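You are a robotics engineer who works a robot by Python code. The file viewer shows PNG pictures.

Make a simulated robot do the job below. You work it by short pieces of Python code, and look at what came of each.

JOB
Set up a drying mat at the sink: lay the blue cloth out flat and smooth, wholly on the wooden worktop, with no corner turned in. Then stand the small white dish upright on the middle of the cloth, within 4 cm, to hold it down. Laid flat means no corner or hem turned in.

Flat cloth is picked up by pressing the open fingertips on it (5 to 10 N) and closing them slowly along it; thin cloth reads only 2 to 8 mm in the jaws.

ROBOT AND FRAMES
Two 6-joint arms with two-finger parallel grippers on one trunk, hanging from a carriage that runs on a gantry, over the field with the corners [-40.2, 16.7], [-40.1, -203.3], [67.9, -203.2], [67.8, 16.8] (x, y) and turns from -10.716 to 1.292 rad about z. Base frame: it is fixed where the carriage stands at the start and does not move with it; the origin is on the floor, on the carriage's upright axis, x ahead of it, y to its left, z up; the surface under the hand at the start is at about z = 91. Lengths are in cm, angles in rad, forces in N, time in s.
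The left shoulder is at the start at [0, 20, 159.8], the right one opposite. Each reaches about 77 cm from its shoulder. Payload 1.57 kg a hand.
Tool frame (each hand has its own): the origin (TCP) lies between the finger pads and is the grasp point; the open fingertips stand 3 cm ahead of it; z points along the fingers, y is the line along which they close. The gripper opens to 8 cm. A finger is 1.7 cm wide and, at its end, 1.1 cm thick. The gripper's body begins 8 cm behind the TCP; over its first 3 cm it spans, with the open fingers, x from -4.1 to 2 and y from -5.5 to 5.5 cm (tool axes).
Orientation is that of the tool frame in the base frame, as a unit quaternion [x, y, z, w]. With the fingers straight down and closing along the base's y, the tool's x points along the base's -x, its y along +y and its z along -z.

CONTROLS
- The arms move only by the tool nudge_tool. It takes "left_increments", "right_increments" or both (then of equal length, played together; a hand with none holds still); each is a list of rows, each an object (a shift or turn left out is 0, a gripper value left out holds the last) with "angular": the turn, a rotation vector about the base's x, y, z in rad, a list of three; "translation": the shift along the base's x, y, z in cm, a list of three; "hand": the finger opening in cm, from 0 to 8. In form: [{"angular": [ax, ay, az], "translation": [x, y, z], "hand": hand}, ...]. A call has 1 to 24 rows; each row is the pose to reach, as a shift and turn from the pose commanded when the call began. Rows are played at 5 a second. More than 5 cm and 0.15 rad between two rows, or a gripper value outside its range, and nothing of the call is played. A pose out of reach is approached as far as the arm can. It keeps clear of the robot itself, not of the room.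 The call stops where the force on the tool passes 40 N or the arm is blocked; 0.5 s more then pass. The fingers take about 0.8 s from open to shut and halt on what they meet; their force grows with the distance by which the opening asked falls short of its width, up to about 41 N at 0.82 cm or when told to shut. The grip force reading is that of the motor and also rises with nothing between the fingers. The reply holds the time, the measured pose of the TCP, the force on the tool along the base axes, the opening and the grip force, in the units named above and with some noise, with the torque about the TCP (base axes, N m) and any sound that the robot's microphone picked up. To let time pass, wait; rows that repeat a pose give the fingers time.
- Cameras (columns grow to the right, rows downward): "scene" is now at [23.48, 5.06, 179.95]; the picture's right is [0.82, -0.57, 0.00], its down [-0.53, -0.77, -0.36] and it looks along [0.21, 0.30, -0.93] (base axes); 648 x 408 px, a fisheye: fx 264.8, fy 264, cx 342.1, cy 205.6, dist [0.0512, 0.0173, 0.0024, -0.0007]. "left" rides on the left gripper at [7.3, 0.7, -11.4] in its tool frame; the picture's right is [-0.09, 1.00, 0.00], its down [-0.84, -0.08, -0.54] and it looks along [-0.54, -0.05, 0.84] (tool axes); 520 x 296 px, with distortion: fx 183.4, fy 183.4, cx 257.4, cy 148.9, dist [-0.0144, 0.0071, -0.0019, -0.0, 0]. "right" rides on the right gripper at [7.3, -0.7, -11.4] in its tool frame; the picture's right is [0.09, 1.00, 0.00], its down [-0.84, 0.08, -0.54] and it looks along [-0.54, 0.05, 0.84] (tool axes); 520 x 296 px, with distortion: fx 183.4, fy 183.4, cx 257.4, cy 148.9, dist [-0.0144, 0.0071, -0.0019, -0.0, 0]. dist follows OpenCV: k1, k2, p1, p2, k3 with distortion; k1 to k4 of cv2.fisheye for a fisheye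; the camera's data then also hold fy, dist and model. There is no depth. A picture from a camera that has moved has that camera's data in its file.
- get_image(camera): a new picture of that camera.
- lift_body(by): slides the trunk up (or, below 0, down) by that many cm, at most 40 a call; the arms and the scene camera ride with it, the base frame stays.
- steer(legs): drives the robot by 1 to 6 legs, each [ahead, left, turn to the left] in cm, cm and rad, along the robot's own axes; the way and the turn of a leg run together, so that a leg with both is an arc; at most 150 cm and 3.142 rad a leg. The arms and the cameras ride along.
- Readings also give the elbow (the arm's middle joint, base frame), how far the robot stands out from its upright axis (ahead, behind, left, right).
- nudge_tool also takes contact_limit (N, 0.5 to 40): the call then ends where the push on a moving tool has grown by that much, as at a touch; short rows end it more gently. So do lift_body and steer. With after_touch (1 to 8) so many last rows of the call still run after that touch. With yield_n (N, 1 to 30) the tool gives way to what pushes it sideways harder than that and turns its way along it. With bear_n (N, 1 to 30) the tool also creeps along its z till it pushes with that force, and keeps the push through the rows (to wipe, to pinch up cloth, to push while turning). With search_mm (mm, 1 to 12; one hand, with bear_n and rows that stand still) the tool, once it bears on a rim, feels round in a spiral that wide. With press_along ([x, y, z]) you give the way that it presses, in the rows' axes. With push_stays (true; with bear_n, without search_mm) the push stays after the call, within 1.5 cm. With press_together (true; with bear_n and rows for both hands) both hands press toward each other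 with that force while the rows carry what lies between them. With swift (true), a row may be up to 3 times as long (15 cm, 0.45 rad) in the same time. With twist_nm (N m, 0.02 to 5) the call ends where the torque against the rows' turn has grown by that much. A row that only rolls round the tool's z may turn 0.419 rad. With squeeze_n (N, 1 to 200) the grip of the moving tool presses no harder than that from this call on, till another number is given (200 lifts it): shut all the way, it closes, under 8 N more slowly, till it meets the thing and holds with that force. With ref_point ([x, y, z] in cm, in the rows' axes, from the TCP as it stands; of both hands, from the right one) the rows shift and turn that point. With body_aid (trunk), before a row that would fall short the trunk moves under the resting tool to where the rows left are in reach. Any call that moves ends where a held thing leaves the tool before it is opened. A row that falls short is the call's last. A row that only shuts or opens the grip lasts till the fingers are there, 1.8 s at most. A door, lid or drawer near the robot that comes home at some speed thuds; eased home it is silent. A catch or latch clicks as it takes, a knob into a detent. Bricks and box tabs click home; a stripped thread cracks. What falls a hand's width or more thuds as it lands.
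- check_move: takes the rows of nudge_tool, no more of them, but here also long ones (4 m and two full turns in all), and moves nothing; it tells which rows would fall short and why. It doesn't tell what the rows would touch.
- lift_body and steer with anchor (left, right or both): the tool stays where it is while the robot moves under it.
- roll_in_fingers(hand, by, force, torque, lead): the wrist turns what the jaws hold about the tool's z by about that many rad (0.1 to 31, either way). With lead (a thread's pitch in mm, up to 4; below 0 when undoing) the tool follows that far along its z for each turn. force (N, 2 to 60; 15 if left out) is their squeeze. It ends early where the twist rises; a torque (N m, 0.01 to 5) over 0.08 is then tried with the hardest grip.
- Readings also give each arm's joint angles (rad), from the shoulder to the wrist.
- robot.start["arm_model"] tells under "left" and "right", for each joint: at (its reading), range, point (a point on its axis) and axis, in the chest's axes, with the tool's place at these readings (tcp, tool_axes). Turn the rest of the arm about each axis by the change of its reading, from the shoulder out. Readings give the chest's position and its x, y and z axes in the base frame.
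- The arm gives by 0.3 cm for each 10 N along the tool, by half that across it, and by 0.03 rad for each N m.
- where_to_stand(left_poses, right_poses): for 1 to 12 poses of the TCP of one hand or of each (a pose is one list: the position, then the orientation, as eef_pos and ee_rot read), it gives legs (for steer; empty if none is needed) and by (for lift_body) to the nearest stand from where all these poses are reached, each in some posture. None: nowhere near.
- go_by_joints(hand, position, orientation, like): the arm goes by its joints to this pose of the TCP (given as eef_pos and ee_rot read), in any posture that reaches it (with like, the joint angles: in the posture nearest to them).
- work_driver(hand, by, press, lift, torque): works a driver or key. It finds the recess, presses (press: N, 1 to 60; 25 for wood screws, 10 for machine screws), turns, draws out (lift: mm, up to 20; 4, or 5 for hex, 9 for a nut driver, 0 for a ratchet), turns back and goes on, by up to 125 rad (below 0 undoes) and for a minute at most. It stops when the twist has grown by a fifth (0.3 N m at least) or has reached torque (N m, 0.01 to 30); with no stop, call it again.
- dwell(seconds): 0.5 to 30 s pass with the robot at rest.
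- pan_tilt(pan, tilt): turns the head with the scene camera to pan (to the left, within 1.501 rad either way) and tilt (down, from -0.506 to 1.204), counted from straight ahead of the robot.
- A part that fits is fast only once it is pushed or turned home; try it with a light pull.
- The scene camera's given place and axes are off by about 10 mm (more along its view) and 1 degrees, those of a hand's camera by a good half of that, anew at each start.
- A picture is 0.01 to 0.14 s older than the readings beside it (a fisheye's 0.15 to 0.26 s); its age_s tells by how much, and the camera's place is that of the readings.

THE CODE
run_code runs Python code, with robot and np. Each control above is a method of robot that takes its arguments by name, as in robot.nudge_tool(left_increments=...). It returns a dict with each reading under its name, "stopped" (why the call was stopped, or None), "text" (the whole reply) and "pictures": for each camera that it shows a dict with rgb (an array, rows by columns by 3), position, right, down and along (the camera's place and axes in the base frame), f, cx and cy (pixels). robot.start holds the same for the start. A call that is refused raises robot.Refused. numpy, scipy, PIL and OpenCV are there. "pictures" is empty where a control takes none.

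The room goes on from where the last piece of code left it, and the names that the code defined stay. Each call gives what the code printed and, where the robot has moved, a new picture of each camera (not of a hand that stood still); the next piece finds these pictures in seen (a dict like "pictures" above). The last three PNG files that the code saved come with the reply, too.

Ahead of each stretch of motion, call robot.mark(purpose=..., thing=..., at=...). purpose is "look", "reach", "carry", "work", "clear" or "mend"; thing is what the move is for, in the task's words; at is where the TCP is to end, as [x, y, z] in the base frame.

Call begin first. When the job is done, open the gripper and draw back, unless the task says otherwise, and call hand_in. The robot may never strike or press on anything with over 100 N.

Request:
begin()

```text
The code runs in /workdir/runs/start0.
t: 0.0
left_eef_pos: [32.04, 20.02, 100.05]
left_ee_rot: [0.0, 0.969, 0.0, 0.247]
left_force: [0.6, 0.1, -0.1]
left_torque: [0.02, 0.0, 0.01]
left_width: 8.01
left_finger_force: 0.1
left_joint angles: [0.0, -0.122, 0.0, 1.417, 0.0, -0.794, 0.0]
left_elbow: [-0.35, 19.76, 129.4]
right_eef_pos: [33.53, 0.51, 100.1]
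right_ee_rot: [0.0, 1.0, 0.0, 0.0]
right_force: [-1.1, -0.1, -0.1]
right_torque: [-0.03, 0.03, 0.05]
right_width: 7.98
right_finger_force: 0.0
right_joint angles: [-0.546, 0.696, 0.0, 0.265, 0.0, -0.96, 0.546]
right_elbow: [18.53, -8.54, 138.79]
trunk travel left (down, up): [-59.8, 3.8]
robot x, y, heading: [-0.17, -0.01, 0.001]
stands out: [38.6, 9.4, 26.3, 28.6]
chest position: [-0.02, 0.04, 159.8]
chest axes: [[1.0, 0.0, 0.0], [0.0, 1.0, 0.0], [0.0, 0.0, 1.0]]
head pan, tilt: [0.969, 1.201]
at 0 s; pictures: scene, right, left
```

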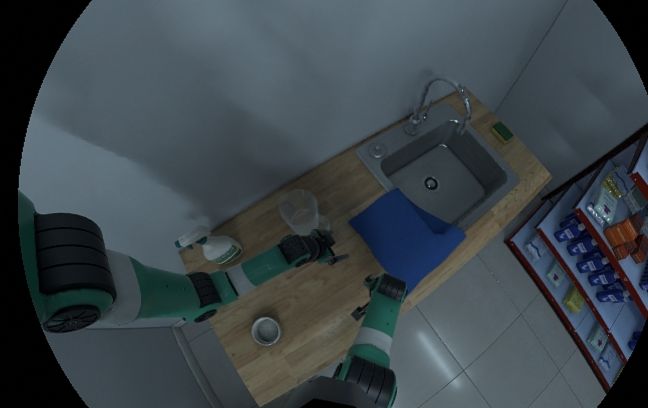

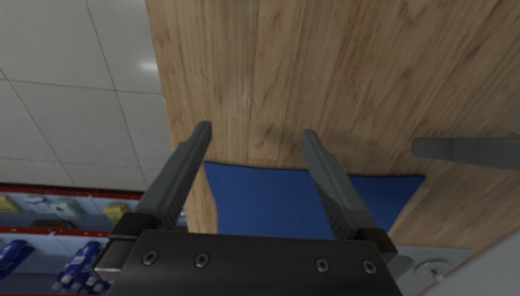

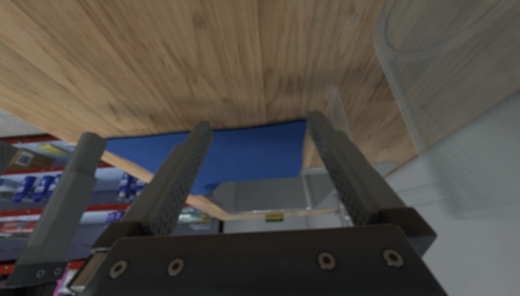

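```python
import cv2, json
from PIL import Image
S=robot.start
print(S.keys())
for k,v in S['pictures'].items():
    print(k,{a:(b if a!='rgb' else b.shape) for a,b in v.items()})
print(S['arm_model'])
def up(img,box,s,name,gam=1.0):
    x0,y0,x1,y1=box
    c=img[y0:y1,x0:x1].astype(np.float32)/255
    c=(np.clip(c,0,1)**gam*255).astype(np.uint8)
    c=cv2.resize(c,None,fx=s,fy=s,interpolation=cv2.INTER_CUBIC)
    Image.fromarray(c).save(name)
sc=S['pictures']['scene']
up(sc['rgb'],(150,60,580,408),3,'a.png',0.65)
up(sc['rgb'],(330,160,490,320),6,'b.png',0.6)
```

```text
dict_keys(['stopped', 'text', 't', 'left_eef_pos', 'left_ee_rot', 'left_force', 'left_torque', 'left_width', 'left_finger_force', 'left_joint angles', 'left_elbow', 'right_eef_pos', 'right_ee_rot', 'right_force', 'right_torque', 'right_width', 'right_finger_force', 'right_joint angles', 'right_elbow', 'trunk travel left (down, up)', 'robot x, y, heading', 'stands out', 'chest position', 'chest axes', 'head pan, tilt', 'pictures', 'arm_model'])
scene {'position': array([ 23.48,   5.06, 179.95]), 'right': array([ 0.8237, -0.567 ,  0.    ]), 'down': array([-0.5284, -0.7678, -0.3624]), 'along': array([ 0.2054,  0.2985, -0.932 ]), 'f': 264.8, 'cx': 342.1, 'cy': 205.6, 'fy': 264.0, 'dist': array([ 0.0512,  0.0173,  0.0024, -0.0007]), 'model': 'fisheye', 'age_s': 0.222, 'rgb': (408, 648, 3)}
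right {'position': array([ 26.38,  -0.17, 111.42]), 'right': array([-0.093 ,  0.9956,  0.0015]), 'down': array([0.837 , 0.0774, 0.5416]), 'along': array([ 0.5391,  0.0517, -0.8406]), 'f': 183.4, 'cx': 257.4, 'cy': 148.9, 'fy': 183.4, 'dist': array([-0.0144,  0.0071, -0.0019, -0.    ,  0.    ]), 'model': 'radial', 'age_s': 0.05, 'rgb': (296, 520, 3)}
left {'position': array([ 20.22,  20.55, 106.54]), 'right': array([0.0802, 0.9958, 0.0425]), 'down': array([ 0.4751, -0.0757,  0.8766]), 'along': array([ 0.8762, -0.0501, -0.4792]), 'f': 183.4, 'cx': 257.4, 'cy': 148.9, 'fy': 183.4, 'dist': array([-0.0144,  0.0071, -0.0019, -0.    ,  0.    ]), 'model': 'radial', 'age_s': 0.041, 'rgb': (296, 520, 3)}
{'left': {'at': [0.00017, -0.12305, 0.0, 1.41703, 0.0, -0.79395, -0.00017], 'range': [[-1.8675, 1.8675], [-1.15192, 2.16421], [0.0, 0.0], [0.03491, 2.56563], [-2.86234, 2.86234], [-0.95993, 2.00713], [-3.00197, 3.00197]], 'point': [[0.0, 19.96, 9.52], [0.0, 19.96, 0.0], [-1.11, 19.96, -9.02], [-0.4, 19.96, -30.47], [5.92, 19.96, -35.74], [21.3, 19.96, -40.11], [24.66, 19.96, -46.25]], 'axis': [[0.0, 0.0, 1.0], [0.0001, -1.0, 0.0], [0.0, 0.0, 0.0], [0.0001, -1.0, 0.0], [-0.9619, -0.0001, 0.2733], [0.0001, -1.0, 0.0], [-0.4794, 0.0, 0.8776]], 'slides': [False, False, False, False, False, False, False], 'tcp': [32.09, 19.96, -59.85], 'tool_axes': [[-0.8776, 0.0, -0.4794], [0.0, 1.0, 0.0], [0.4794, 0.0, -0.8776]]}, 'right': {'at': [-0.54594, 0.69551, 0.0, 0.26442, 0.0, -0.95993, 0.54594], 'range': [[-1.8675, 1.8675], [-1.15192, 2.16421], [0.0, 0.0], [0.03491, 2.56563], [-2.86234, 2.86234], [-0.95993, 2.00713], [-3.00197, 3.00197]], 'point': [[0.0, -19.96, 9.52], [0.0, -19.96, 0.0], [4.98, -16.93, -6.97], [18.78, -8.55, -21.11], [22.41, -6.34, -28.16], [33.61, 0.46, -37.33], [33.61, 0.46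, -44.33]], 'axis': [[0.0, 0.0, -1.0], [0.5192, -0.8547, 0.0], [0.0, 0.0, 0.0], [0.5192, -0.8547, 0.0], [0.7002, 0.4253, -0.5734], [0.5192, -0.8546, 0.0], [0.0001, 0.0, -1.0]], 'slides': [False, False, False, False, False, False, False], 'tcp': [33.61, 0.46, -59.83], 'tool_axes': [[-1.0, 0.0, -0.0001], [0.0, 1.0, 0.0], [0.0001, 0.0, -1.0]]}}
at 0 s; pictures: a.png, b.png
```

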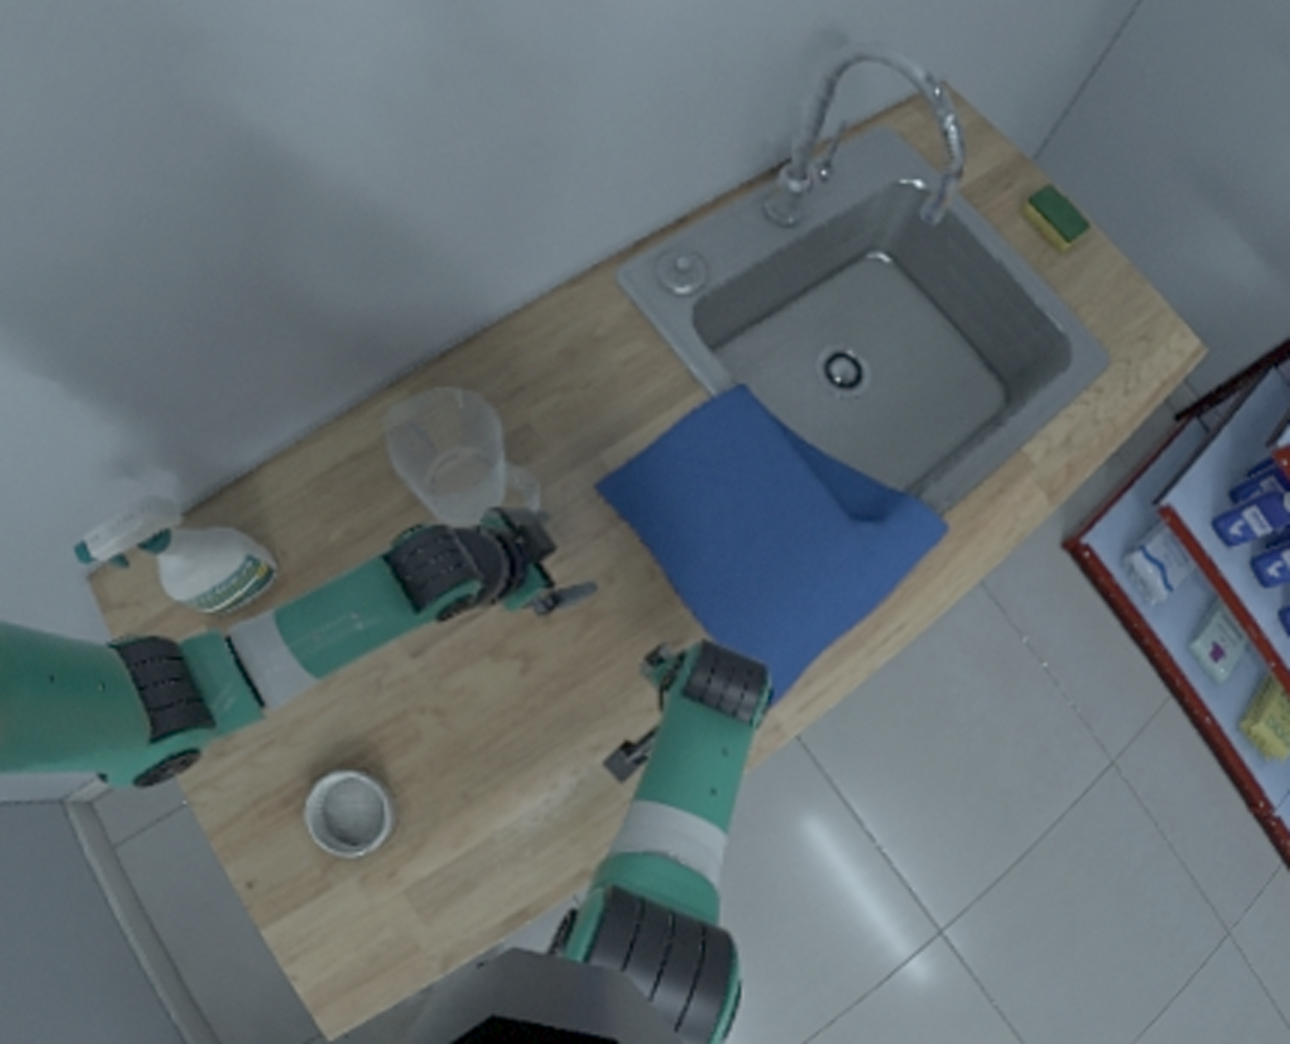

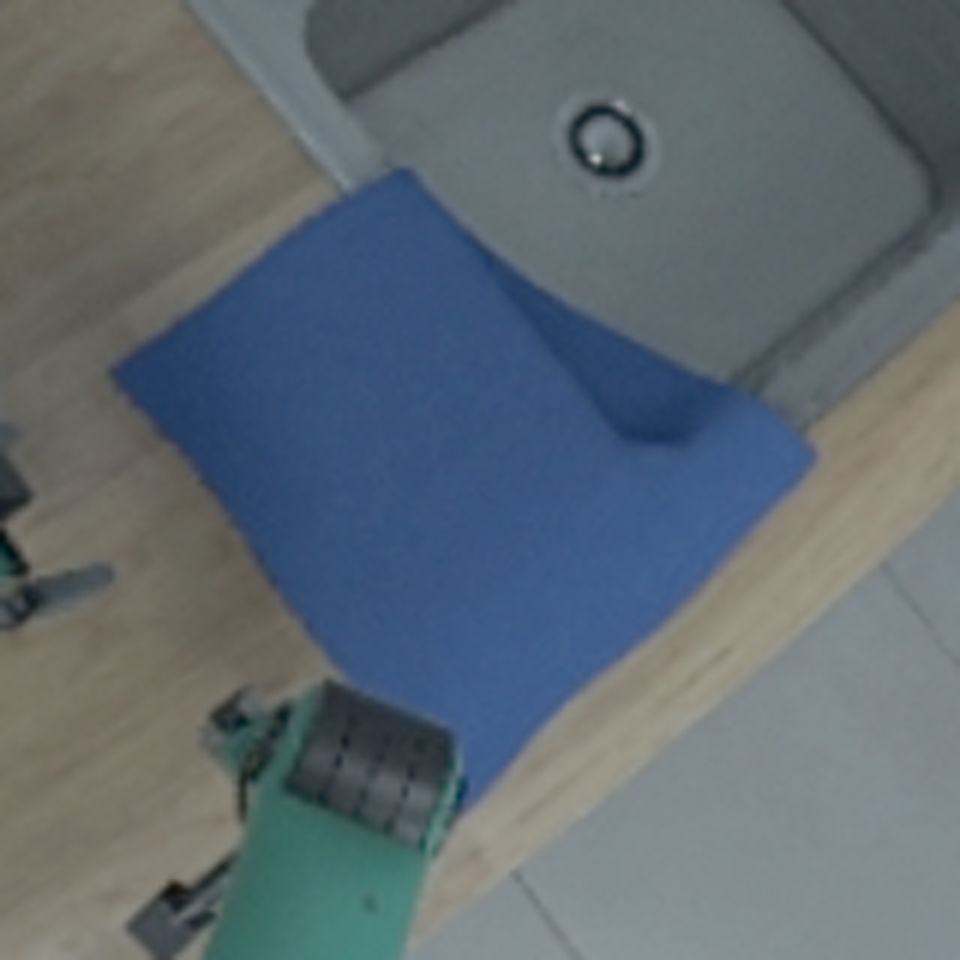

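```python
def ray(c,u,v):
    K=np.array([[c['f'],0,c['cx']],[0,c.get('fy',c['f']),c['cy']],[0,0,1.]])
    p=np.array([[[u,v]]],float)
    if c['model']=='fisheye': n=cv2.fisheye.undistortPoints(p,K,np.array(c['dist'],float))[0,0]
    else: n=cv2.undistortPoints(p,K,np.array(c['dist'],float))[0,0]
    d=n[0]*np.array(c['right'])+n[1]*np.array(c['down'])+np.array(c['along'])
    return d/np.linalg.norm(d)
def onz(c,u,v,z=91):
    d=ray(c,u,v);p=np.array(c['position'])
    return p+d*(z-p[2])/d[2]
def proj(c,P):
    P=np.asarray(P,float).reshape(-1,3)-np.array(c['position'])
    X=np.stack([P@np.array(c['right']),P@np.array(c['down']),P@np.array(c['along'])],1)
    d=c['dist']
    if c['model']=='fisheye':
        r=np.hypot(X[:,0],X[:,1])+1e-9;t=np.arctan2(r,X[:,2])
        td=t*(1+d[0]*t**2+d[1]*t**4+d[2]*t**6+d[3]*t**8)
        x=X[:,0]/r*td;y=X[:,1]/r*td
    else:
        zz=np.where(X[:,2]>0.1,X[:,2],np.nan)
        a=X[:,0]/zz;b=X[:,1]/zz;r2=a*a+b*b
        k=1+d[0]*r2+d[1]*r2**2+d[4]*r2**3
        x=a*k+2*d[2]*a*b+d[3]*(r2+2*a*a);y=b*k+d[2]*(r2+2*b*b)+2*d[3]*a*b
    return np.stack([c['f']*x+c['cx'],c.get('fy',c['f'])*y+c['cy']],1)
def top(c,name,xr=(-20,125),yr=(-25,65),z=91,s=9,gam=0.65,grid=10):
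    xs=np.arange(xr[0],xr[1],1/s);ys=np.arange(yr[1],yr[0],-1/s)
    X,Y=np.meshgrid(xs,ys)
    uv=np.nan_to_num(proj(c,np.stack([X,Y,np.full_like(X,z)],-1)),nan=-100).reshape(X.shape+(2,)).astype(np.float32)
    im=cv2.remap(c['rgb'],uv[...,0],uv[...,1],cv2.INTER_CUBIC)
    im=((im/255.)**gam*255).astype(np.uint8).copy()
    ov=im.copy()
    if grid:
        for x in range(int(np.ceil(xr[0]/grid)*grid),int(xr[1]),grid):
            u=int((x-xr[0])*s);cv2.line(ov,(u,0),(u,im.shape[0]),(255,255,0),1);cv2.putText(im,str(x),(u+2,12),0,0.45,(255,0,0),1);cv2.putText(ov,str(x),(u+2,12),0,0.45,(255,0,0),1)
        for y in range(int(np.ceil(yr[0]/grid)*grid),int(yr[1]),grid):
            v=int((yr[1]-y)*s);cv2.line(ov,(0,v),(im.shape[1],v),(255,255,0),1);cv2.putText(im,str(y),(2,v-2),0,0.45,(255,0,0),1);cv2.putText(ov,str(y),(2,v-2),0,0.45,(255,0,0),1)
        im=cv2.addWeighted(im,0.7,ov,0.3,0)
    Image.fromarray(im).save(name)
    return im
top(sc,'a.png')
top(S['pictures']['right'],'b.png',xr=(10,80),yr=(-20,45),s=12,gam=0.8)
top(S['pictures']['left'],'c.png',xr=(10,80),yr=(-20,45),s=12,gam=0.8)
```

```text
at 0 s; pictures: a.png, b.png, c.png
```

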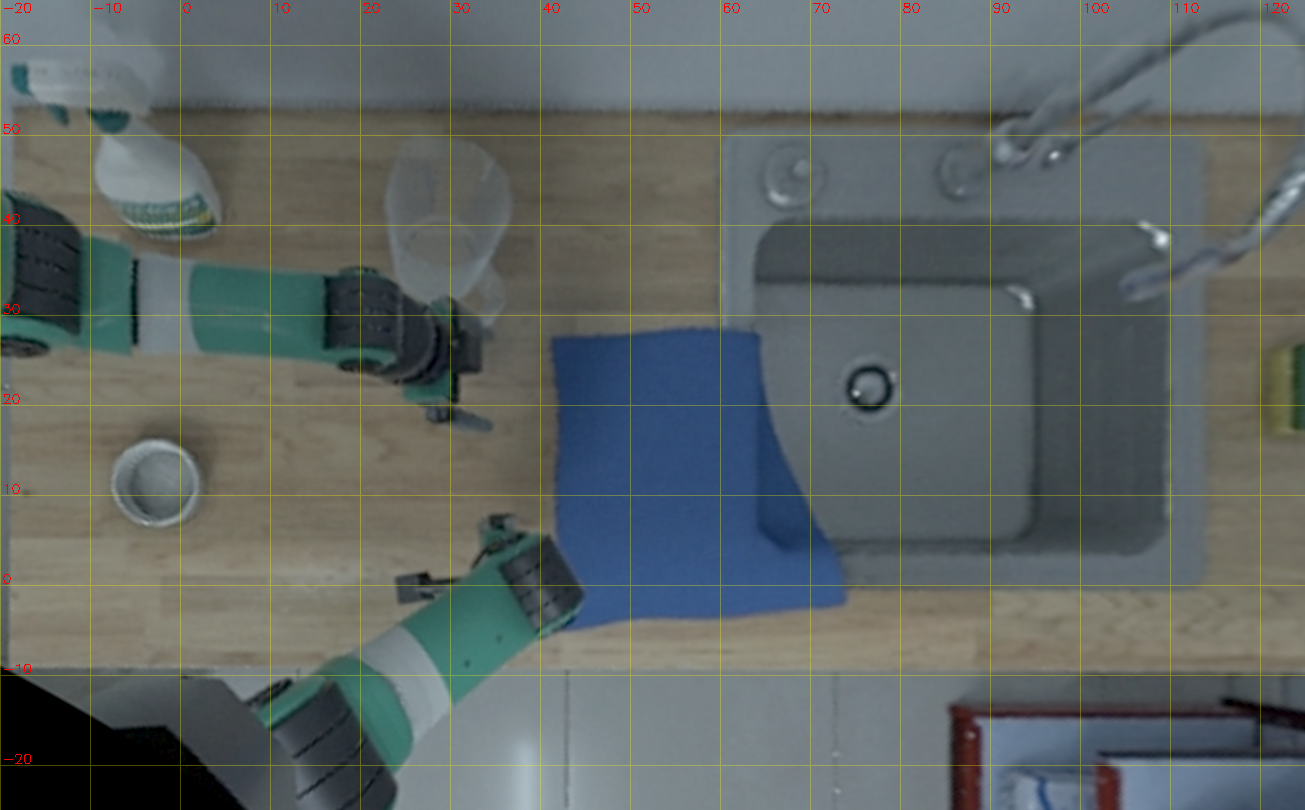

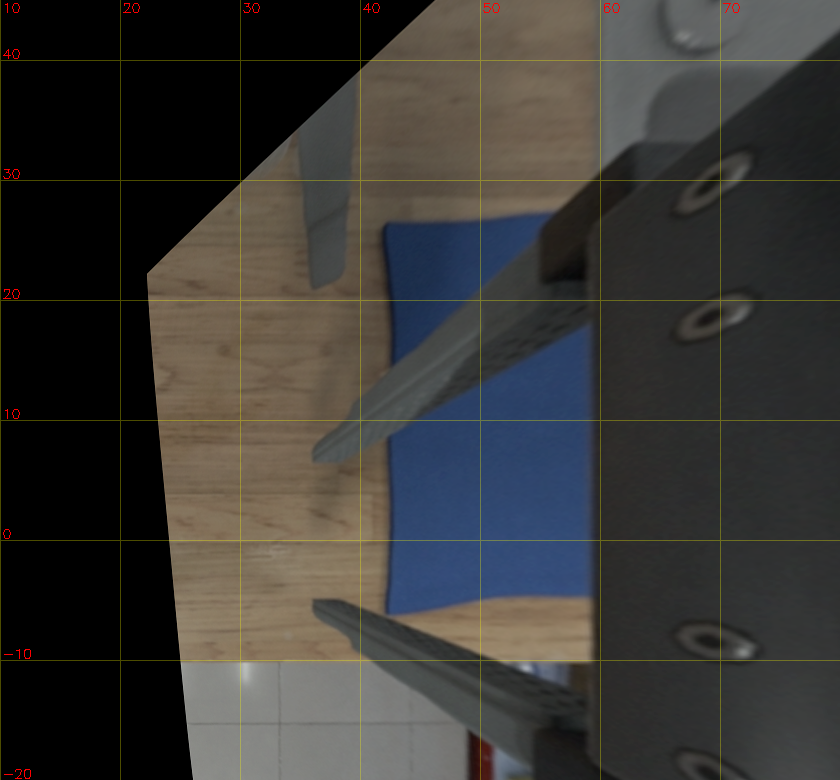

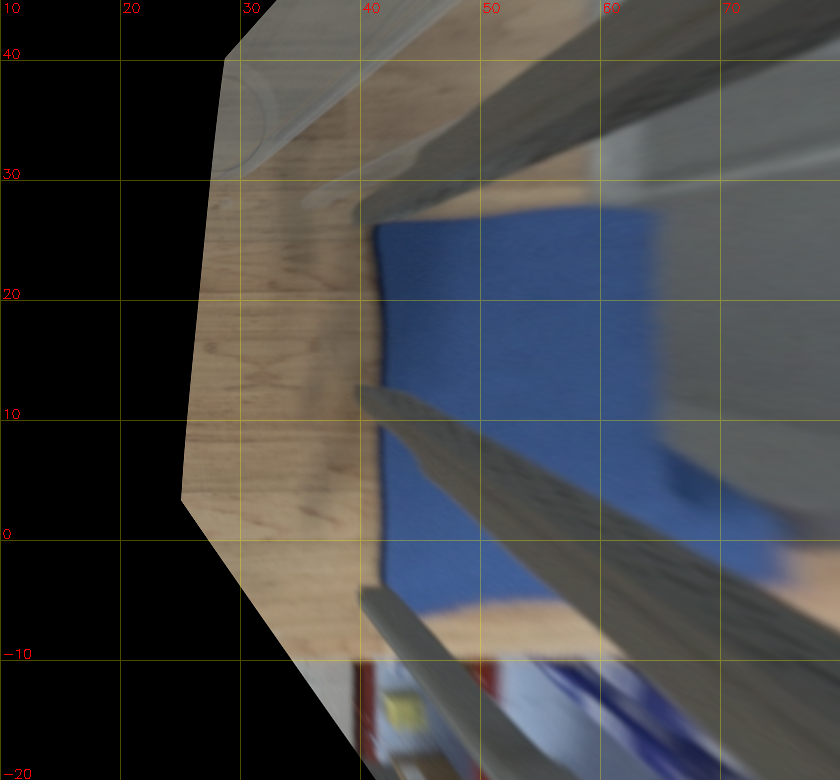

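```python
R0=S['pictures']['right'];L0=S['pictures']['left']
up(R0['rgb'],(180,130,450,250),5,'a.png',0.7)
up(L0['rgb'],(80,0,520,240),3,'b.png',0.7)
up(sc['rgb'],(260,175,360,275),10,'c.png',0.6)
```

```text
at 0 s; pictures: a.png, b.png, c.png
```

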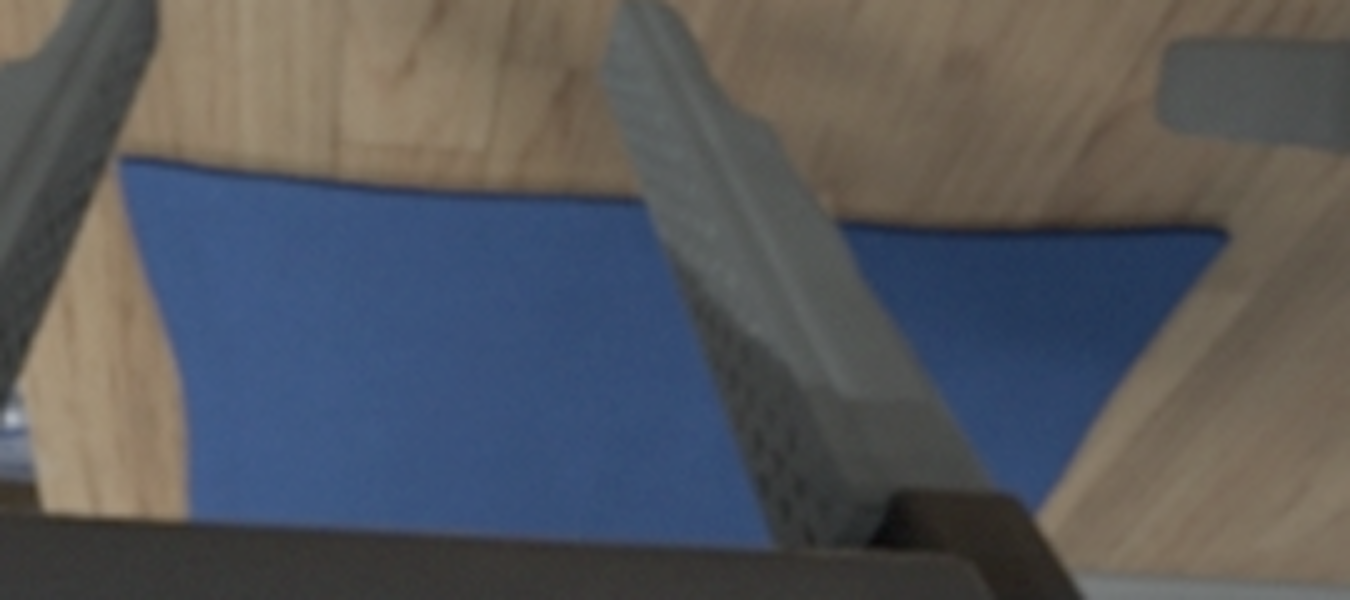

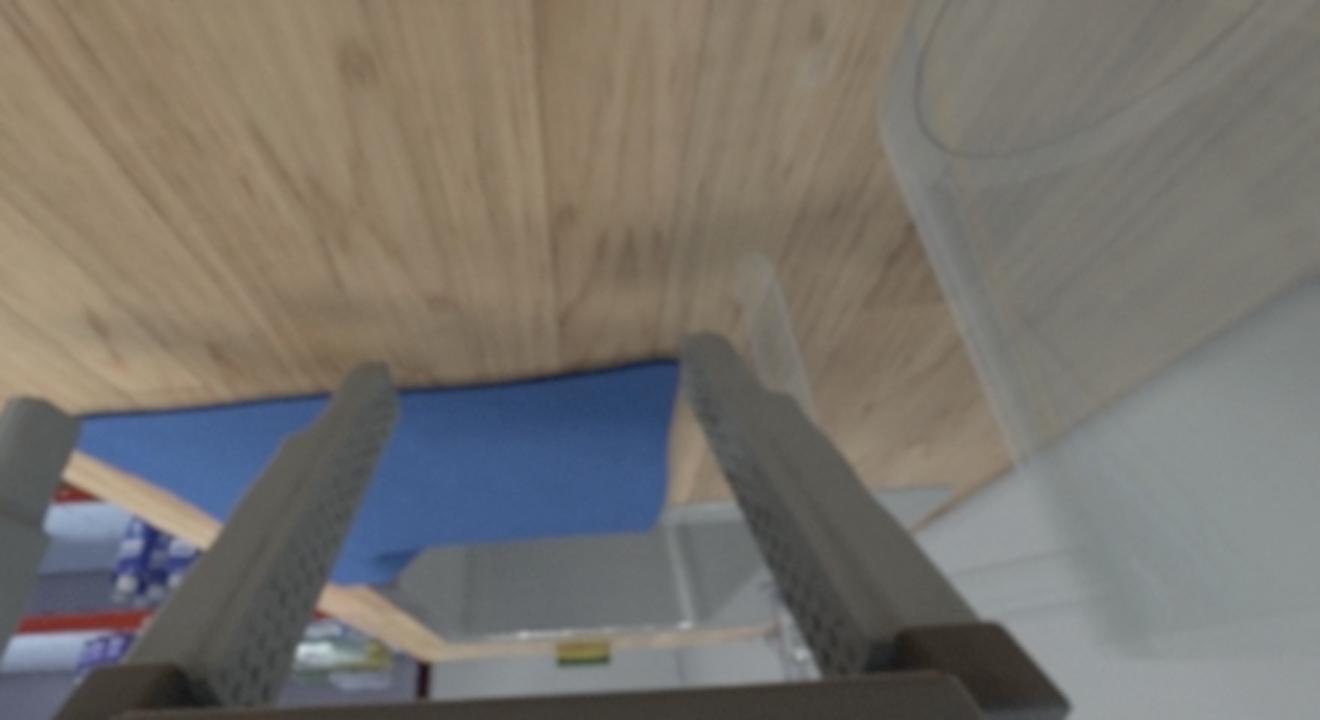

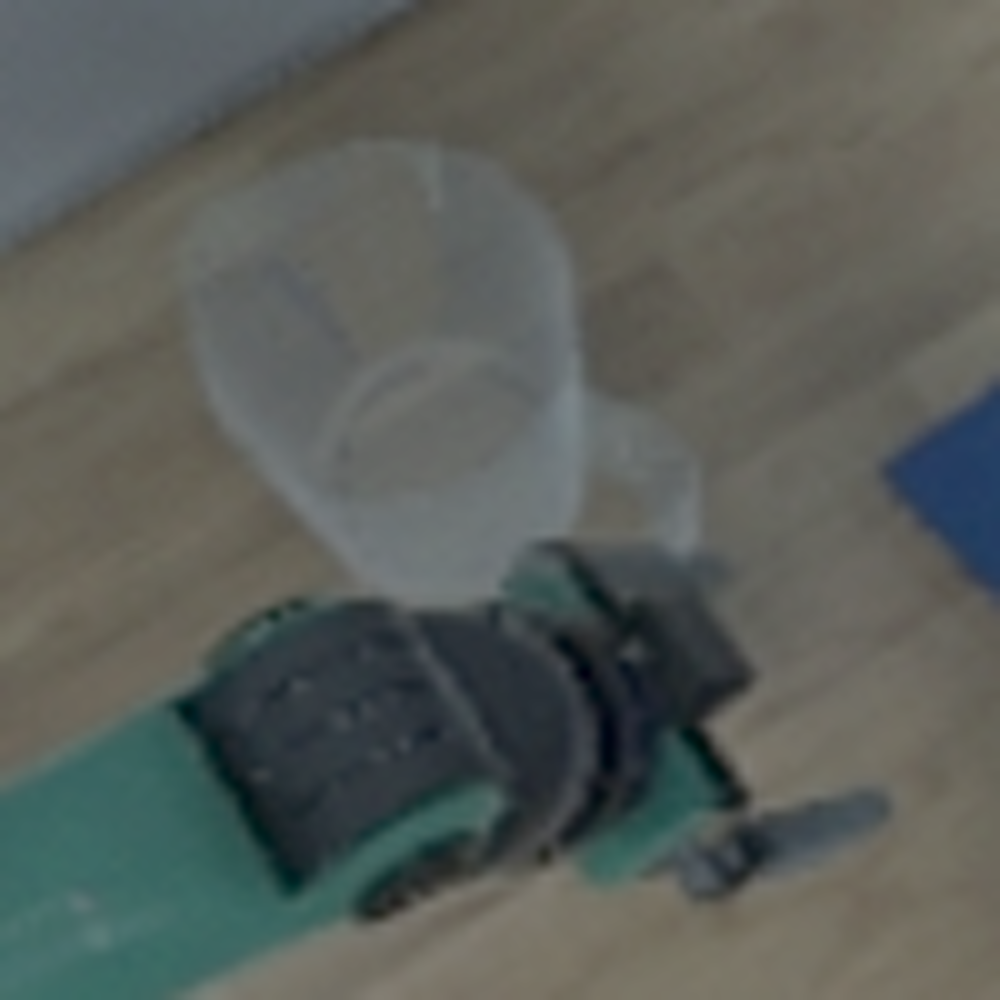

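```python
from scipy.spatial.transform import Rotation as Rot
from scipy.optimize import least_squares
AM=S['arm_model']
def fk(h,q,pts=False):
    m=AM[h];R=np.eye(3);t=np.zeros(3);P=[]
    for i in range(7):
        a=np.array(m['axis'][i]);p=np.array(m['point'][i])
        P.append(R@p+t)
        if np.linalg.norm(a)<.5: continue
        Ri=Rot.from_rotvec(a/np.linalg.norm(a)*(q[i]-m['at'][i])).as_matrix()
        t=R@(p-Ri@p)+t;R=R@Ri
    T=R@np.array(m['tcp'])+t;A=R@np.array(m['tool_axes']).T
    return (T,A,P) if pts else (T,A)
idx=[0,1,3,4,5,6]
def ik(h,pos,A,chest,q0=None):
    m=AM[h];rg=np.array(m['range'])[idx]
    q0=np.array(m['at'] if q0 is None else q0,float)
    def f(x):
        q=np.zeros(7);q[idx]=x;T,B=fk(h,q)
        return np.r_[T+chest-pos,20*Rot.from_matrix(B@A.T).as_rotvec()]
    r=least_squares(f,np.clip(q0[idx],rg[:,0]+1e-3,rg[:,1]-1e-3),bounds=(rg[:,0],rg[:,1]))
    q=np.zeros(7);q[idx]=r.x
    return q,np.linalg.norm(r.fun)
def ori(tilt,yaw=0):
    return (Rot.from_rotvec([0,0,yaw])*Rot.from_rotvec([0,-tilt,0])*Rot.from_quat([0,1,0,0])).as_matrix()
print(Rot.from_matrix(ori(.5)).as_quat())
np.set_printoptions(precision=2,suppress=True)
def tri(obs):
    A=np.zeros((3,3));b=np.zeros(3)
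    for c,u,v in obs:
        d=ray(c,u,v);M=np.eye(3)-np.outer(d,d);A+=M;b+=M@np.array(c['position'])
    p=np.linalg.solve(A,b)
    return p,[float(np.linalg.norm(np.cross(p-np.array(c['position']),ray(c,u,v)))) for c,u,v in obs]
print('handle',tri([(L0,331.7,86.7),(sc,327.5,231)]), [onz(L0,331.7,86.7,z) for z in (93,94,95)])
print('corner L',tri([(L0,306,121),(R0,425.5,177),(sc,348.3,222)]))
print('corners',onz(R0,425.5,177,91.4),onz(R0,204,162.3,91.4),onz(sc,466,235.5,91.6))
for cz in (152,150,148):
  for tilt in (.35,.5):
    print('cz',cz,'tilt',tilt)
    for h,y in (('left',17.5),('right',0.5)):
        for x in (44,34,24):
            q,e=ik(h,np.array([x,y,94.]),ori(tilt),np.array([0,0,cz]))
            print('  ',h,x,q,round(e,2))
```

```text
[0.         0.96891242 0.         0.24740396]
handle (array([33.33, 27.62, 93.21]), [0.3810552462153806, 0.3810552462153893]) [array([33.55, 27.32, 93.  ]), array([32.56, 26.82, 94.  ]), array([31.58, 26.32, 95.  ])]
corner L (array([41.8 , 26.72, 90.89]), [0.28648844640134824, 0.47044661899443213, 0.6475470794033785])
corners [41.87 25.92 91.4 ] [42.06 -5.99 91.4 ] [73.6  -2.02 91.6 ]
cz 152 tilt 0.35
   left 44 [-0.07  0.4   0.    0.86 -0.03 -0.91  0.08] 0.0
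   left 34 [-0.09 -0.02  0.    1.39 -0.04 -0.96  0.1 ] 1.54
   left 24 [-0.14 -0.34  0.    1.7  -0.06 -0.96  0.16] 1.2
   right 44 [-0.51  0.73  0.    0.25 -0.26 -0.66  0.69] 1.21
   right 34 [-0.66  0.27  0.    1.01 -0.26 -0.96  0.76] 1.61
   right 24 [-0.86 -0.07  0.    1.39 -0.3  -0.96  0.97] 3.44
cz 152 tilt 0.5
   left 44 [-0.07  0.29  0.    0.98 -0.05 -0.77  0.1 ] 0.0
   left 34 [-0.11 -0.08  0.    1.46 -0.07 -0.88  0.13] 0.0
   left 24 [-0.18 -0.39  0.    1.72 -0.12 -0.83  0.24] 0.0
   right 44 [-0.55  0.68  0.    0.25 -0.49 -0.55  0.92] 0.37
   right 34 [-0.72  0.19  0.    1.12 -0.4  -0.96  0.89] 0.07
   right 24 [-0.96 -0.09  0.    1.39 -0.47 -0.96  1.14] 2.19
cz 150 tilt 0.35
   left 44 [-0.07  0.37  0.    0.96 -0.03 -0.96  0.08] 0.93
   left 34 [-0.09 -0.06  0.    1.48 -0.04 -0.96  0.1 ] 2.65
   left 24 [-0.14 -0.39  0.    1.79 -0.05 -0.96  0.16] 2.11
   right 44 [-0.51  0.76  0.    0.25 -0.26 -0.72  0.68] 0.08
   right 34 [-0.65  0.21  0.    1.13 -0.25 -0.96  0.74] 3.0
   right 24 [-0.99  0.72  0.    0.03 -0.52 -0.89  1.4 ] 8.45
cz 150 tilt 0.5
   left 44 [-0.07  0.25  0.    1.12 -0.05 -0.88  0.09] 0.0
   left 34 [-0.11 -0.1   0.    1.56 -0.06 -0.96  0.13] 0.11
   left 24 [-0.18 -0.42  0.    1.82 -0.11 -0.91  0.23] 0.0
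   right 44 [-0.55  0.55  0.    0.63 -0.37 -0.78  0.76] 0.0
   right 34 [-0.71  0.15  0.    1.22 -0.38 -0.96  0.86] 1.31
   right 24 [-0.94 -0.14  0.    1.5  -0.45 -0.96  1.09] 3.16
cz 148 tilt 0.35
   left 44 [-0.07  0.33  0.    1.05 -0.03 -0.96  0.08] 2.37
   left 34 [-0.09 -0.11  0.    1.57 -0.03 -0.96  0.1 ] 3.69
   left 24 [-0.13 -0.43  0.    1.87 -0.05 -0.96  0.15] 2.98
   right 44 [-0.51  0.63  0.    0.63 -0.21 -0.96  0.61] 0.2
   right 34 [-0.64  0.15  0.    1.24 -0.24 -0.96  0.72] 4.27
   right 24 [-0.99  0.75  0.    0.03 -0.5  -0.96  1.37] 9.55
cz 148 tilt 0.5
   left 44 [-0.07  0.23  0.    1.24 -0.04 -0.96  0.09] 0.23
   left 34 [-0.1  -0.14  0.    1.64 -0.06 -0.96  0.12] 1.1
   left 24 [-0.18 -0.44  0.    1.91 -0.1  -0.96  0.21] 0.35
   right 44 [-0.55  0.48  0.    0.84 -0.32 -0.91  0.7 ] 0.0
   right 34 [-0.7   0.1   0.    1.32 -0.37 -0.96  0.82] 2.46
   right 24 [-1.14  0.67  0.    0.03 -0.81 -0.96  1.79] 9.51
at 0 s; pictures: none, as the robot has not moved
```

```python
for cz in (152,151,150):
  for tilt,yaw in ((.6,0),(.7,0),(.6,.2),(.65,.15)):
    print('cz',cz,'tilt',tilt,'yaw',yaw)
    for h,y in (('right',0.5),):
        q=[-.55,.5,0,.7,-.4,-.7,.8]
        for x in (44,34,24):
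            q,e=ik(h,np.array([x,y,93.7]),ori(tilt,yaw),np.array([0,0,cz]),q)
            print('  ',h,x,q,round(e,2))
up(sc['rgb'],(240,305,292,357),16,'a.png',0.7)
```

```text
cz 152 tilt 0.6 yaw 0
   right 44 [-0.58  0.64  0.    0.25 -0.72 -0.48  1.15] 0.31
   right 34 [-0.83  0.64  0.    0.03 -1.1  -0.59  1.77] 3.87
   right 24 [-1.2   0.55  0.    0.03 -1.09 -0.84  2.12] 6.37
cz 152 tilt 0.7 yaw 0
   right 44 [-0.6   0.61  0.    0.25 -1.   -0.44  1.44] 0.32
   right 34 [-0.87  0.59  0.    0.03 -1.35 -0.63  2.05] 3.48
   right 24 [-1.26  0.5   0.    0.03 -1.23 -0.89  2.3 ] 5.56
cz 152 tilt 0.6 yaw 0.2
   right 44 [-0.52  0.52  0.    0.5  -0.39 -0.48  0.62] 0.0
   right 34 [-0.69  0.1   0.    1.18 -0.39 -0.78  0.7 ] 0.0
   right 24 [-1.   -0.13  0.    1.44 -0.53 -0.94  1.03] 0.0
cz 152 tilt 0.65 yaw 0.15
   right 44 [-0.54  0.51  0.    0.48 -0.57 -0.44  0.84] 0.0
   right 34 [-0.73  0.1   0.    1.15 -0.51 -0.75  0.87] 0.0
   right 24 [-1.05 -0.12  0.    1.4  -0.63 -0.94  1.19] 0.0
cz 151 tilt 0.6 yaw 0
   right 44 [-0.58  0.55  0.    0.49 -0.58 -0.6   0.98] 0.0
   right 34 [-0.77  0.14  0.    1.17 -0.51 -0.92  1.  ] 0.0
   right 24 [-1.02 -0.11  0.    1.41 -0.59 -0.96  1.26] 1.91
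cz 151 tilt 0.7 yaw 0
   right 44 [-0.61  0.51  0.    0.5  -0.79 -0.54  1.2 ] 0.0
   right 34 [-0.81  0.12  0.    1.14 -0.67 -0.85  1.16] 0.0
   right 24 [-1.09 -0.11  0.    1.37 -0.73 -0.96  1.41] 1.52
cz 151 tilt 0.6 yaw 0.2
   right 44 [-0.52  0.46  0.    0.67 -0.33 -0.58  0.54] 0.0
   right 34 [-0.69  0.09  0.    1.24 -0.37 -0.82  0.68] 0.0
   right 24 [-0.99 -0.14  0.    1.49 -0.51 -0.96  1.01] 0.18
cz 151 tilt 0.65 yaw 0.15
   right 44 [-0.54  0.45  0.    0.66 -0.47 -0.54  0.73] 0.0
   right 34 [-0.73  0.08  0.    1.22 -0.48 -0.8   0.83] 0.0
   right 24 [-1.04 -0.14  0.    1.46 -0.61 -0.96  1.16] 0.24
cz 150 tilt 0.6 yaw 0
   right 44 [-0.58  0.49  0.    0.66 -0.5  -0.7   0.89] 0.0
   right 34 [-0.76  0.13  0.    1.23 -0.5  -0.96  0.97] 0.07
   right 24 [-1.01 -0.14  0.    1.47 -0.58 -0.96  1.23] 2.36
cz 150 tilt 0.7 yaw 0
   right 44 [-0.61  0.45  0.    0.67 -0.68 -0.63  1.07] 0.0
   right 34 [-0.81  0.1   0.    1.21 -0.64 -0.89  1.11] 0.0
   right 24 [-1.08 -0.14  0.    1.43 -0.71 -0.96  1.37] 1.93
cz 150 tilt 0.6 yaw 0.2
   right 44 [-0.52  0.42  0.    0.78 -0.29 -0.65  0.5 ] 0.0
   right 34 [-0.69  0.07  0.    1.3  -0.36 -0.87  0.66] 0.0
   right 24 [-0.98 -0.17  0.    1.54 -0.5  -0.96  0.98] 0.63
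cz 150 tilt 0.65 yaw 0.15
   right 44 [-0.54  0.41  0.    0.78 -0.41 -0.61  0.66] 0.0
   right 34 [-0.73  0.07  0.    1.28 -0.46 -0.84  0.8 ] 0.0
   right 24 [-1.03 -0.16  0.    1.51 -0.59 -0.96  1.12] 0.67
at 0 s; pictures: a.png
```

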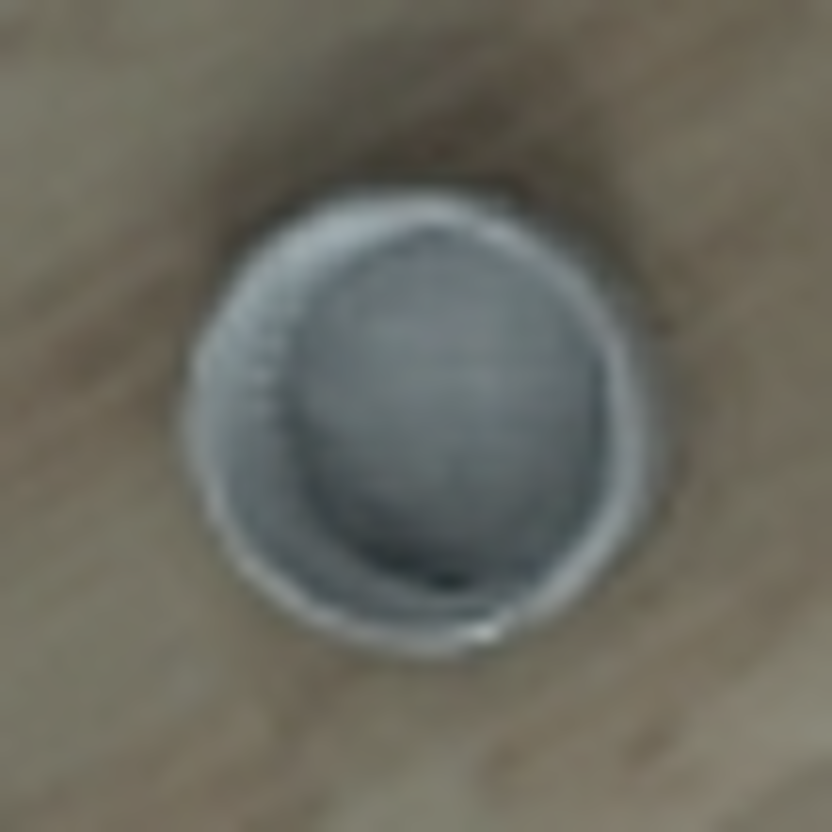

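```python
from scipy.spatial.transform import Slerp
from scipy.interpolate import PchipInterpolator
last=S
def pose(h,r=None):
    r=r or last
    return np.array(r[h+'_eef_pos'],float),Rot.from_quat(r[h+'_ee_rot'])
def ease(s): return s*s*(3-2*s)
def path(h,pts,A=None,n=8,hand=None,start=None,rs=(0,1),hs=(0,1)):
    p0,r0=start or pose(h)
    P=np.vstack([p0]+[np.array(p,float) for p in pts])
    d=np.r_[0,np.cumsum(np.linalg.norm(np.diff(P,axis=0),axis=1)+1e-6)];d/=d[-1]
    f=PchipInterpolator(d,P,axis=0)
    rv=np.zeros(3) if A is None else (Rot.from_matrix(A)*r0.inv()).as_rotvec()
    rows=[];w0=last[h+'_width']
    for i in range(1,n+1):
        t=i/n;s=0.5*t+0.5*ease(t)
        k=float(np.clip((s-rs[0])/(rs[1]-rs[0]),0,1))
        row={'translation':[float(v) for v in f(s)-p0],'angular':[float(v) for v in rv*k]}
        if hand is not None:
            k=float(np.clip((s-hs[0])/(hs[1]-hs[0]),0,1));row['hand']=float(np.clip(w0+(hand-w0)*k,0,8))
        rows.append(row)
    return rows
def show(r):
    global last
    last=r
    print('stopped:',r['stopped'])
    for k in ('t','left_eef_pos','left_ee_rot','left_force','left_width','right_eef_pos','right_ee_rot','right_force','right_torque','right_width','right_finger_force','right_joint angles','chest position'):
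        if k in r: print(k,r[k])
Lr=path('left',[(34,18.4,100.8),(43.8,18,103.8)],ori(.5),n=7)
Rr=path('right',[(44.0,0.7,103.8)],ori(.6,.25),n=7)
ck=robot.check_move(left_increments=Lr,right_increments=Rr)
print(ck['text'])
```

```text
right hand would fall short: row 2, 3, 4, 5, 6, 7 (row 2: joint 3 at its end (1 is at the shoulder); short by 1.5 cm and 0.087 rad; another posture of the arm reaches the last pose; with body_aid the robot looks for a place from which the rows are in reach)
at 0 s; pictures: scene
```

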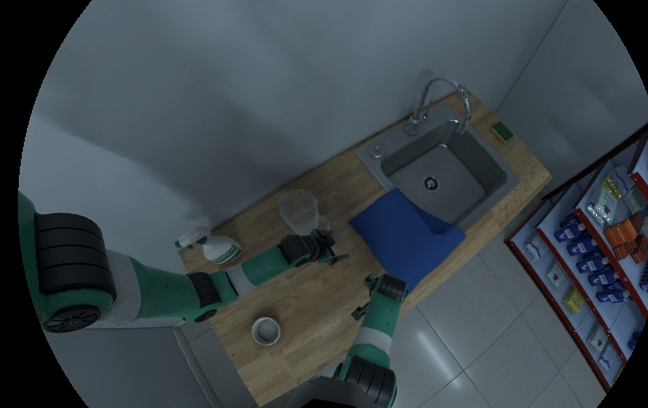

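```python
def jpath(h,qs,n,hand=None,hs=(0,1)):
    q0=np.array(last[h+'_joint angles'],float)
    Q=np.vstack([q0]+list(qs));d=np.r_[0,np.cumsum(np.linalg.norm(np.diff(Q,axis=0),axis=1))];d/=d[-1]
    f=PchipInterpolator(d,Q,axis=0)
    T0,A0=fk(h,q0);rows=[];w0=last[h+'_width']
    for i in range(1,n+1):
        t=i/n;s=0.5*t+0.5*ease(t)
        T,A=fk(h,f(s))
        row={'translation':[float(v) for v in T-T0],'angular':[float(v) for v in Rot.from_matrix(A@A0.T).as_rotvec()]}
        if hand is not None:
            k=float(np.clip((s-hs[0])/(hs[1]-hs[0]),0,1));row['hand']=float(np.clip(w0+(hand-w0)*k,0,8))
        rows.append(row)
    return rows
ch=np.array(last['chest position'])
qg,e=ik('right',np.array([44,.7,103.8]),ori(.6,.25),ch,[-.5,.5,0,.8,-.3,-.6,.5]);print(qg,e)
qm=(qg+np.array(last['right_joint angles']))/2;qm[3]+=0.12;qm[1]-=0.06
Rr=jpath('right',[qm,qg],7)
for r in Rr: print(np.array(r['translation']),np.array(r['angular']))
ck=robot.check_move(left_increments=Lr,right_increments=Rr)
print(ck['text'])
```

```text
[-0.5   0.41  0.    0.82 -0.23 -0.66  0.4 ] 1.1565468520717174e-12
[ 0.89  0.23 -0.12] [ 0.02 -0.05  0.01]
[ 2.28  0.44 -0.11] [ 0.04 -0.12  0.03]
[4.01 0.56 0.2 ] [ 0.06 -0.21  0.06]
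[5.83 0.55 0.85] [ 0.08 -0.32  0.1 ]
[7.58 0.45 1.78] [ 0.08 -0.42  0.15]
[9.23 0.29 2.89] [ 0.08 -0.52  0.2 ]
[10.37  0.17  3.8 ] [ 0.07 -0.6   0.24]
every row is in reach
at 0 s; pictures: scene
```

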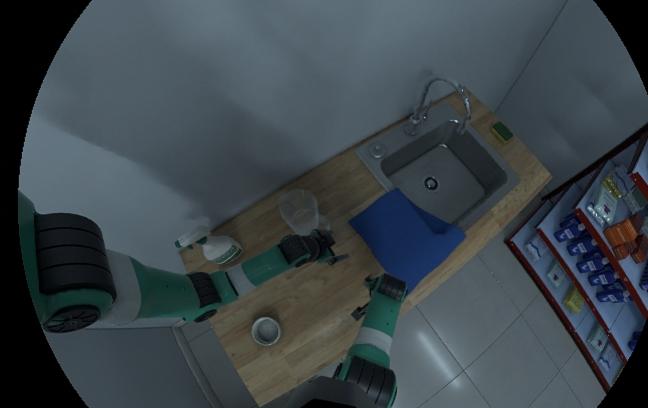

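```python
robot.mark(purpose='reach',thing='blue cloth',at=[44,0.7,96])
r=robot.nudge_tool(left_increments=Lr,right_increments=Rr);show(r)
if r['stopped'] is None:
    r=robot.lift_body(by=-7.8);show(r)
```

```text
stopped: None
t 2.0
left_eef_pos [43.92, 17.9, 103.74]
left_ee_rot [0.0, 0.969, 0.0, 0.247]
left_force [-0.4, -0.3, 0.3]
left_width 8.01
right_eef_pos [43.99, 0.58, 103.81]
right_ee_rot [-0.118, 0.948, 0.036, 0.294]
right_force [-0.2, 0.1, -0.4]
right_torque [-0.02, 0.0, -0.03]
right_width 7.98
right_finger_force 0.1
right_joint angles [-0.506, 0.41, 0.0, 0.819, -0.243, -0.656, 0.408]
chest position [-0.02, 0.04, 159.8]
stopped: None
t 3.6
left_eef_pos [43.91, 17.91, 95.82]
left_ee_rot [0.0, 0.969, 0.0, 0.248]
left_force [0.9, -0.2, 0.5]
left_width 8.01
right_eef_pos [43.92, 0.73, 96.06]
right_ee_rot [-0.117, 0.948, 0.035, 0.295]
right_force [-0.2, 0.2, -0.3]
right_torque [0.0, 0.02, 0.02]
right_width 7.98
right_finger_force 0.0
right_joint angles [-0.506, 0.408, 0.0, 0.82, -0.243, -0.658, 0.408]
chest position [-0.03, 0.05, 152.04]
at 4 s; pictures: scene, right, left
```

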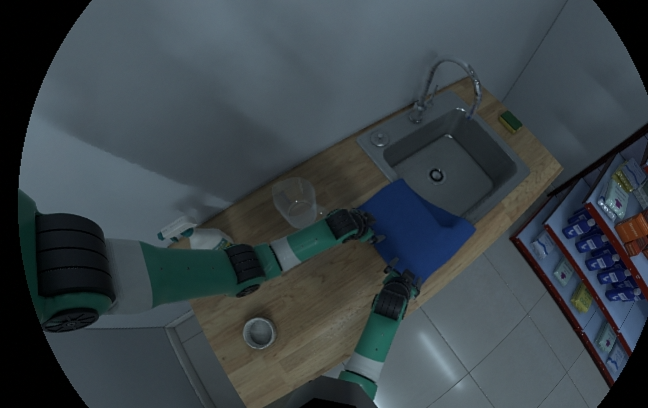

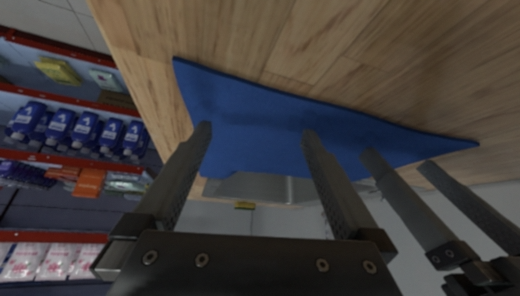

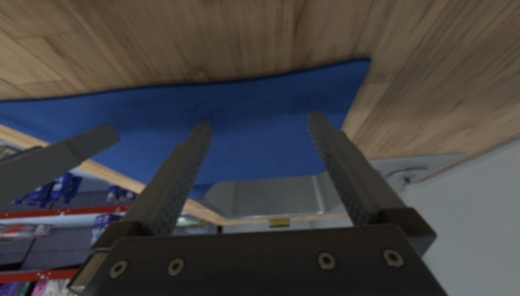

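```python
P1=dict(seen)
R1,L1,S1=P1['right'],P1['left'],P1['scene']
top(R1,'a.png',xr=(30,65),yr=(-14,32),s=16,gam=.8,z=91.3,grid=5)
top(L1,'b.png',xr=(30,65),yr=(-14,32),s=16,gam=.8,z=91.3,grid=5)
top(S1,'c.png',xr=(-20,90),yr=(-20,56),s=10)
print(tri([(R0,204,162.3),(R1,173,58.5)]))
print(tri([(R0,425.5,177),(L1,370,59.5),(R1,479,144)]))
def pull(n,dz=0):
    return [{'translation':[-19.5*(0.6*(i/n)+0.4*ease(i/n)),0,dz]} for i in range(1,n+1)]
print(robot.check_move(left_increments=pull(20,-1.7),right_increments=pull(20,-1.9))['text'])
```

```text
(array([41.57, -5.86, 92.03]), [0.05005475166715924, 0.05005475166715092])
(array([41.78, 26.34, 91.17]), [0.29361667206972597, 0.5480053922155429, 0.3339432608978442])
every row is in reach
at 4 s; pictures: scene, a.png, b.png, c.png
```

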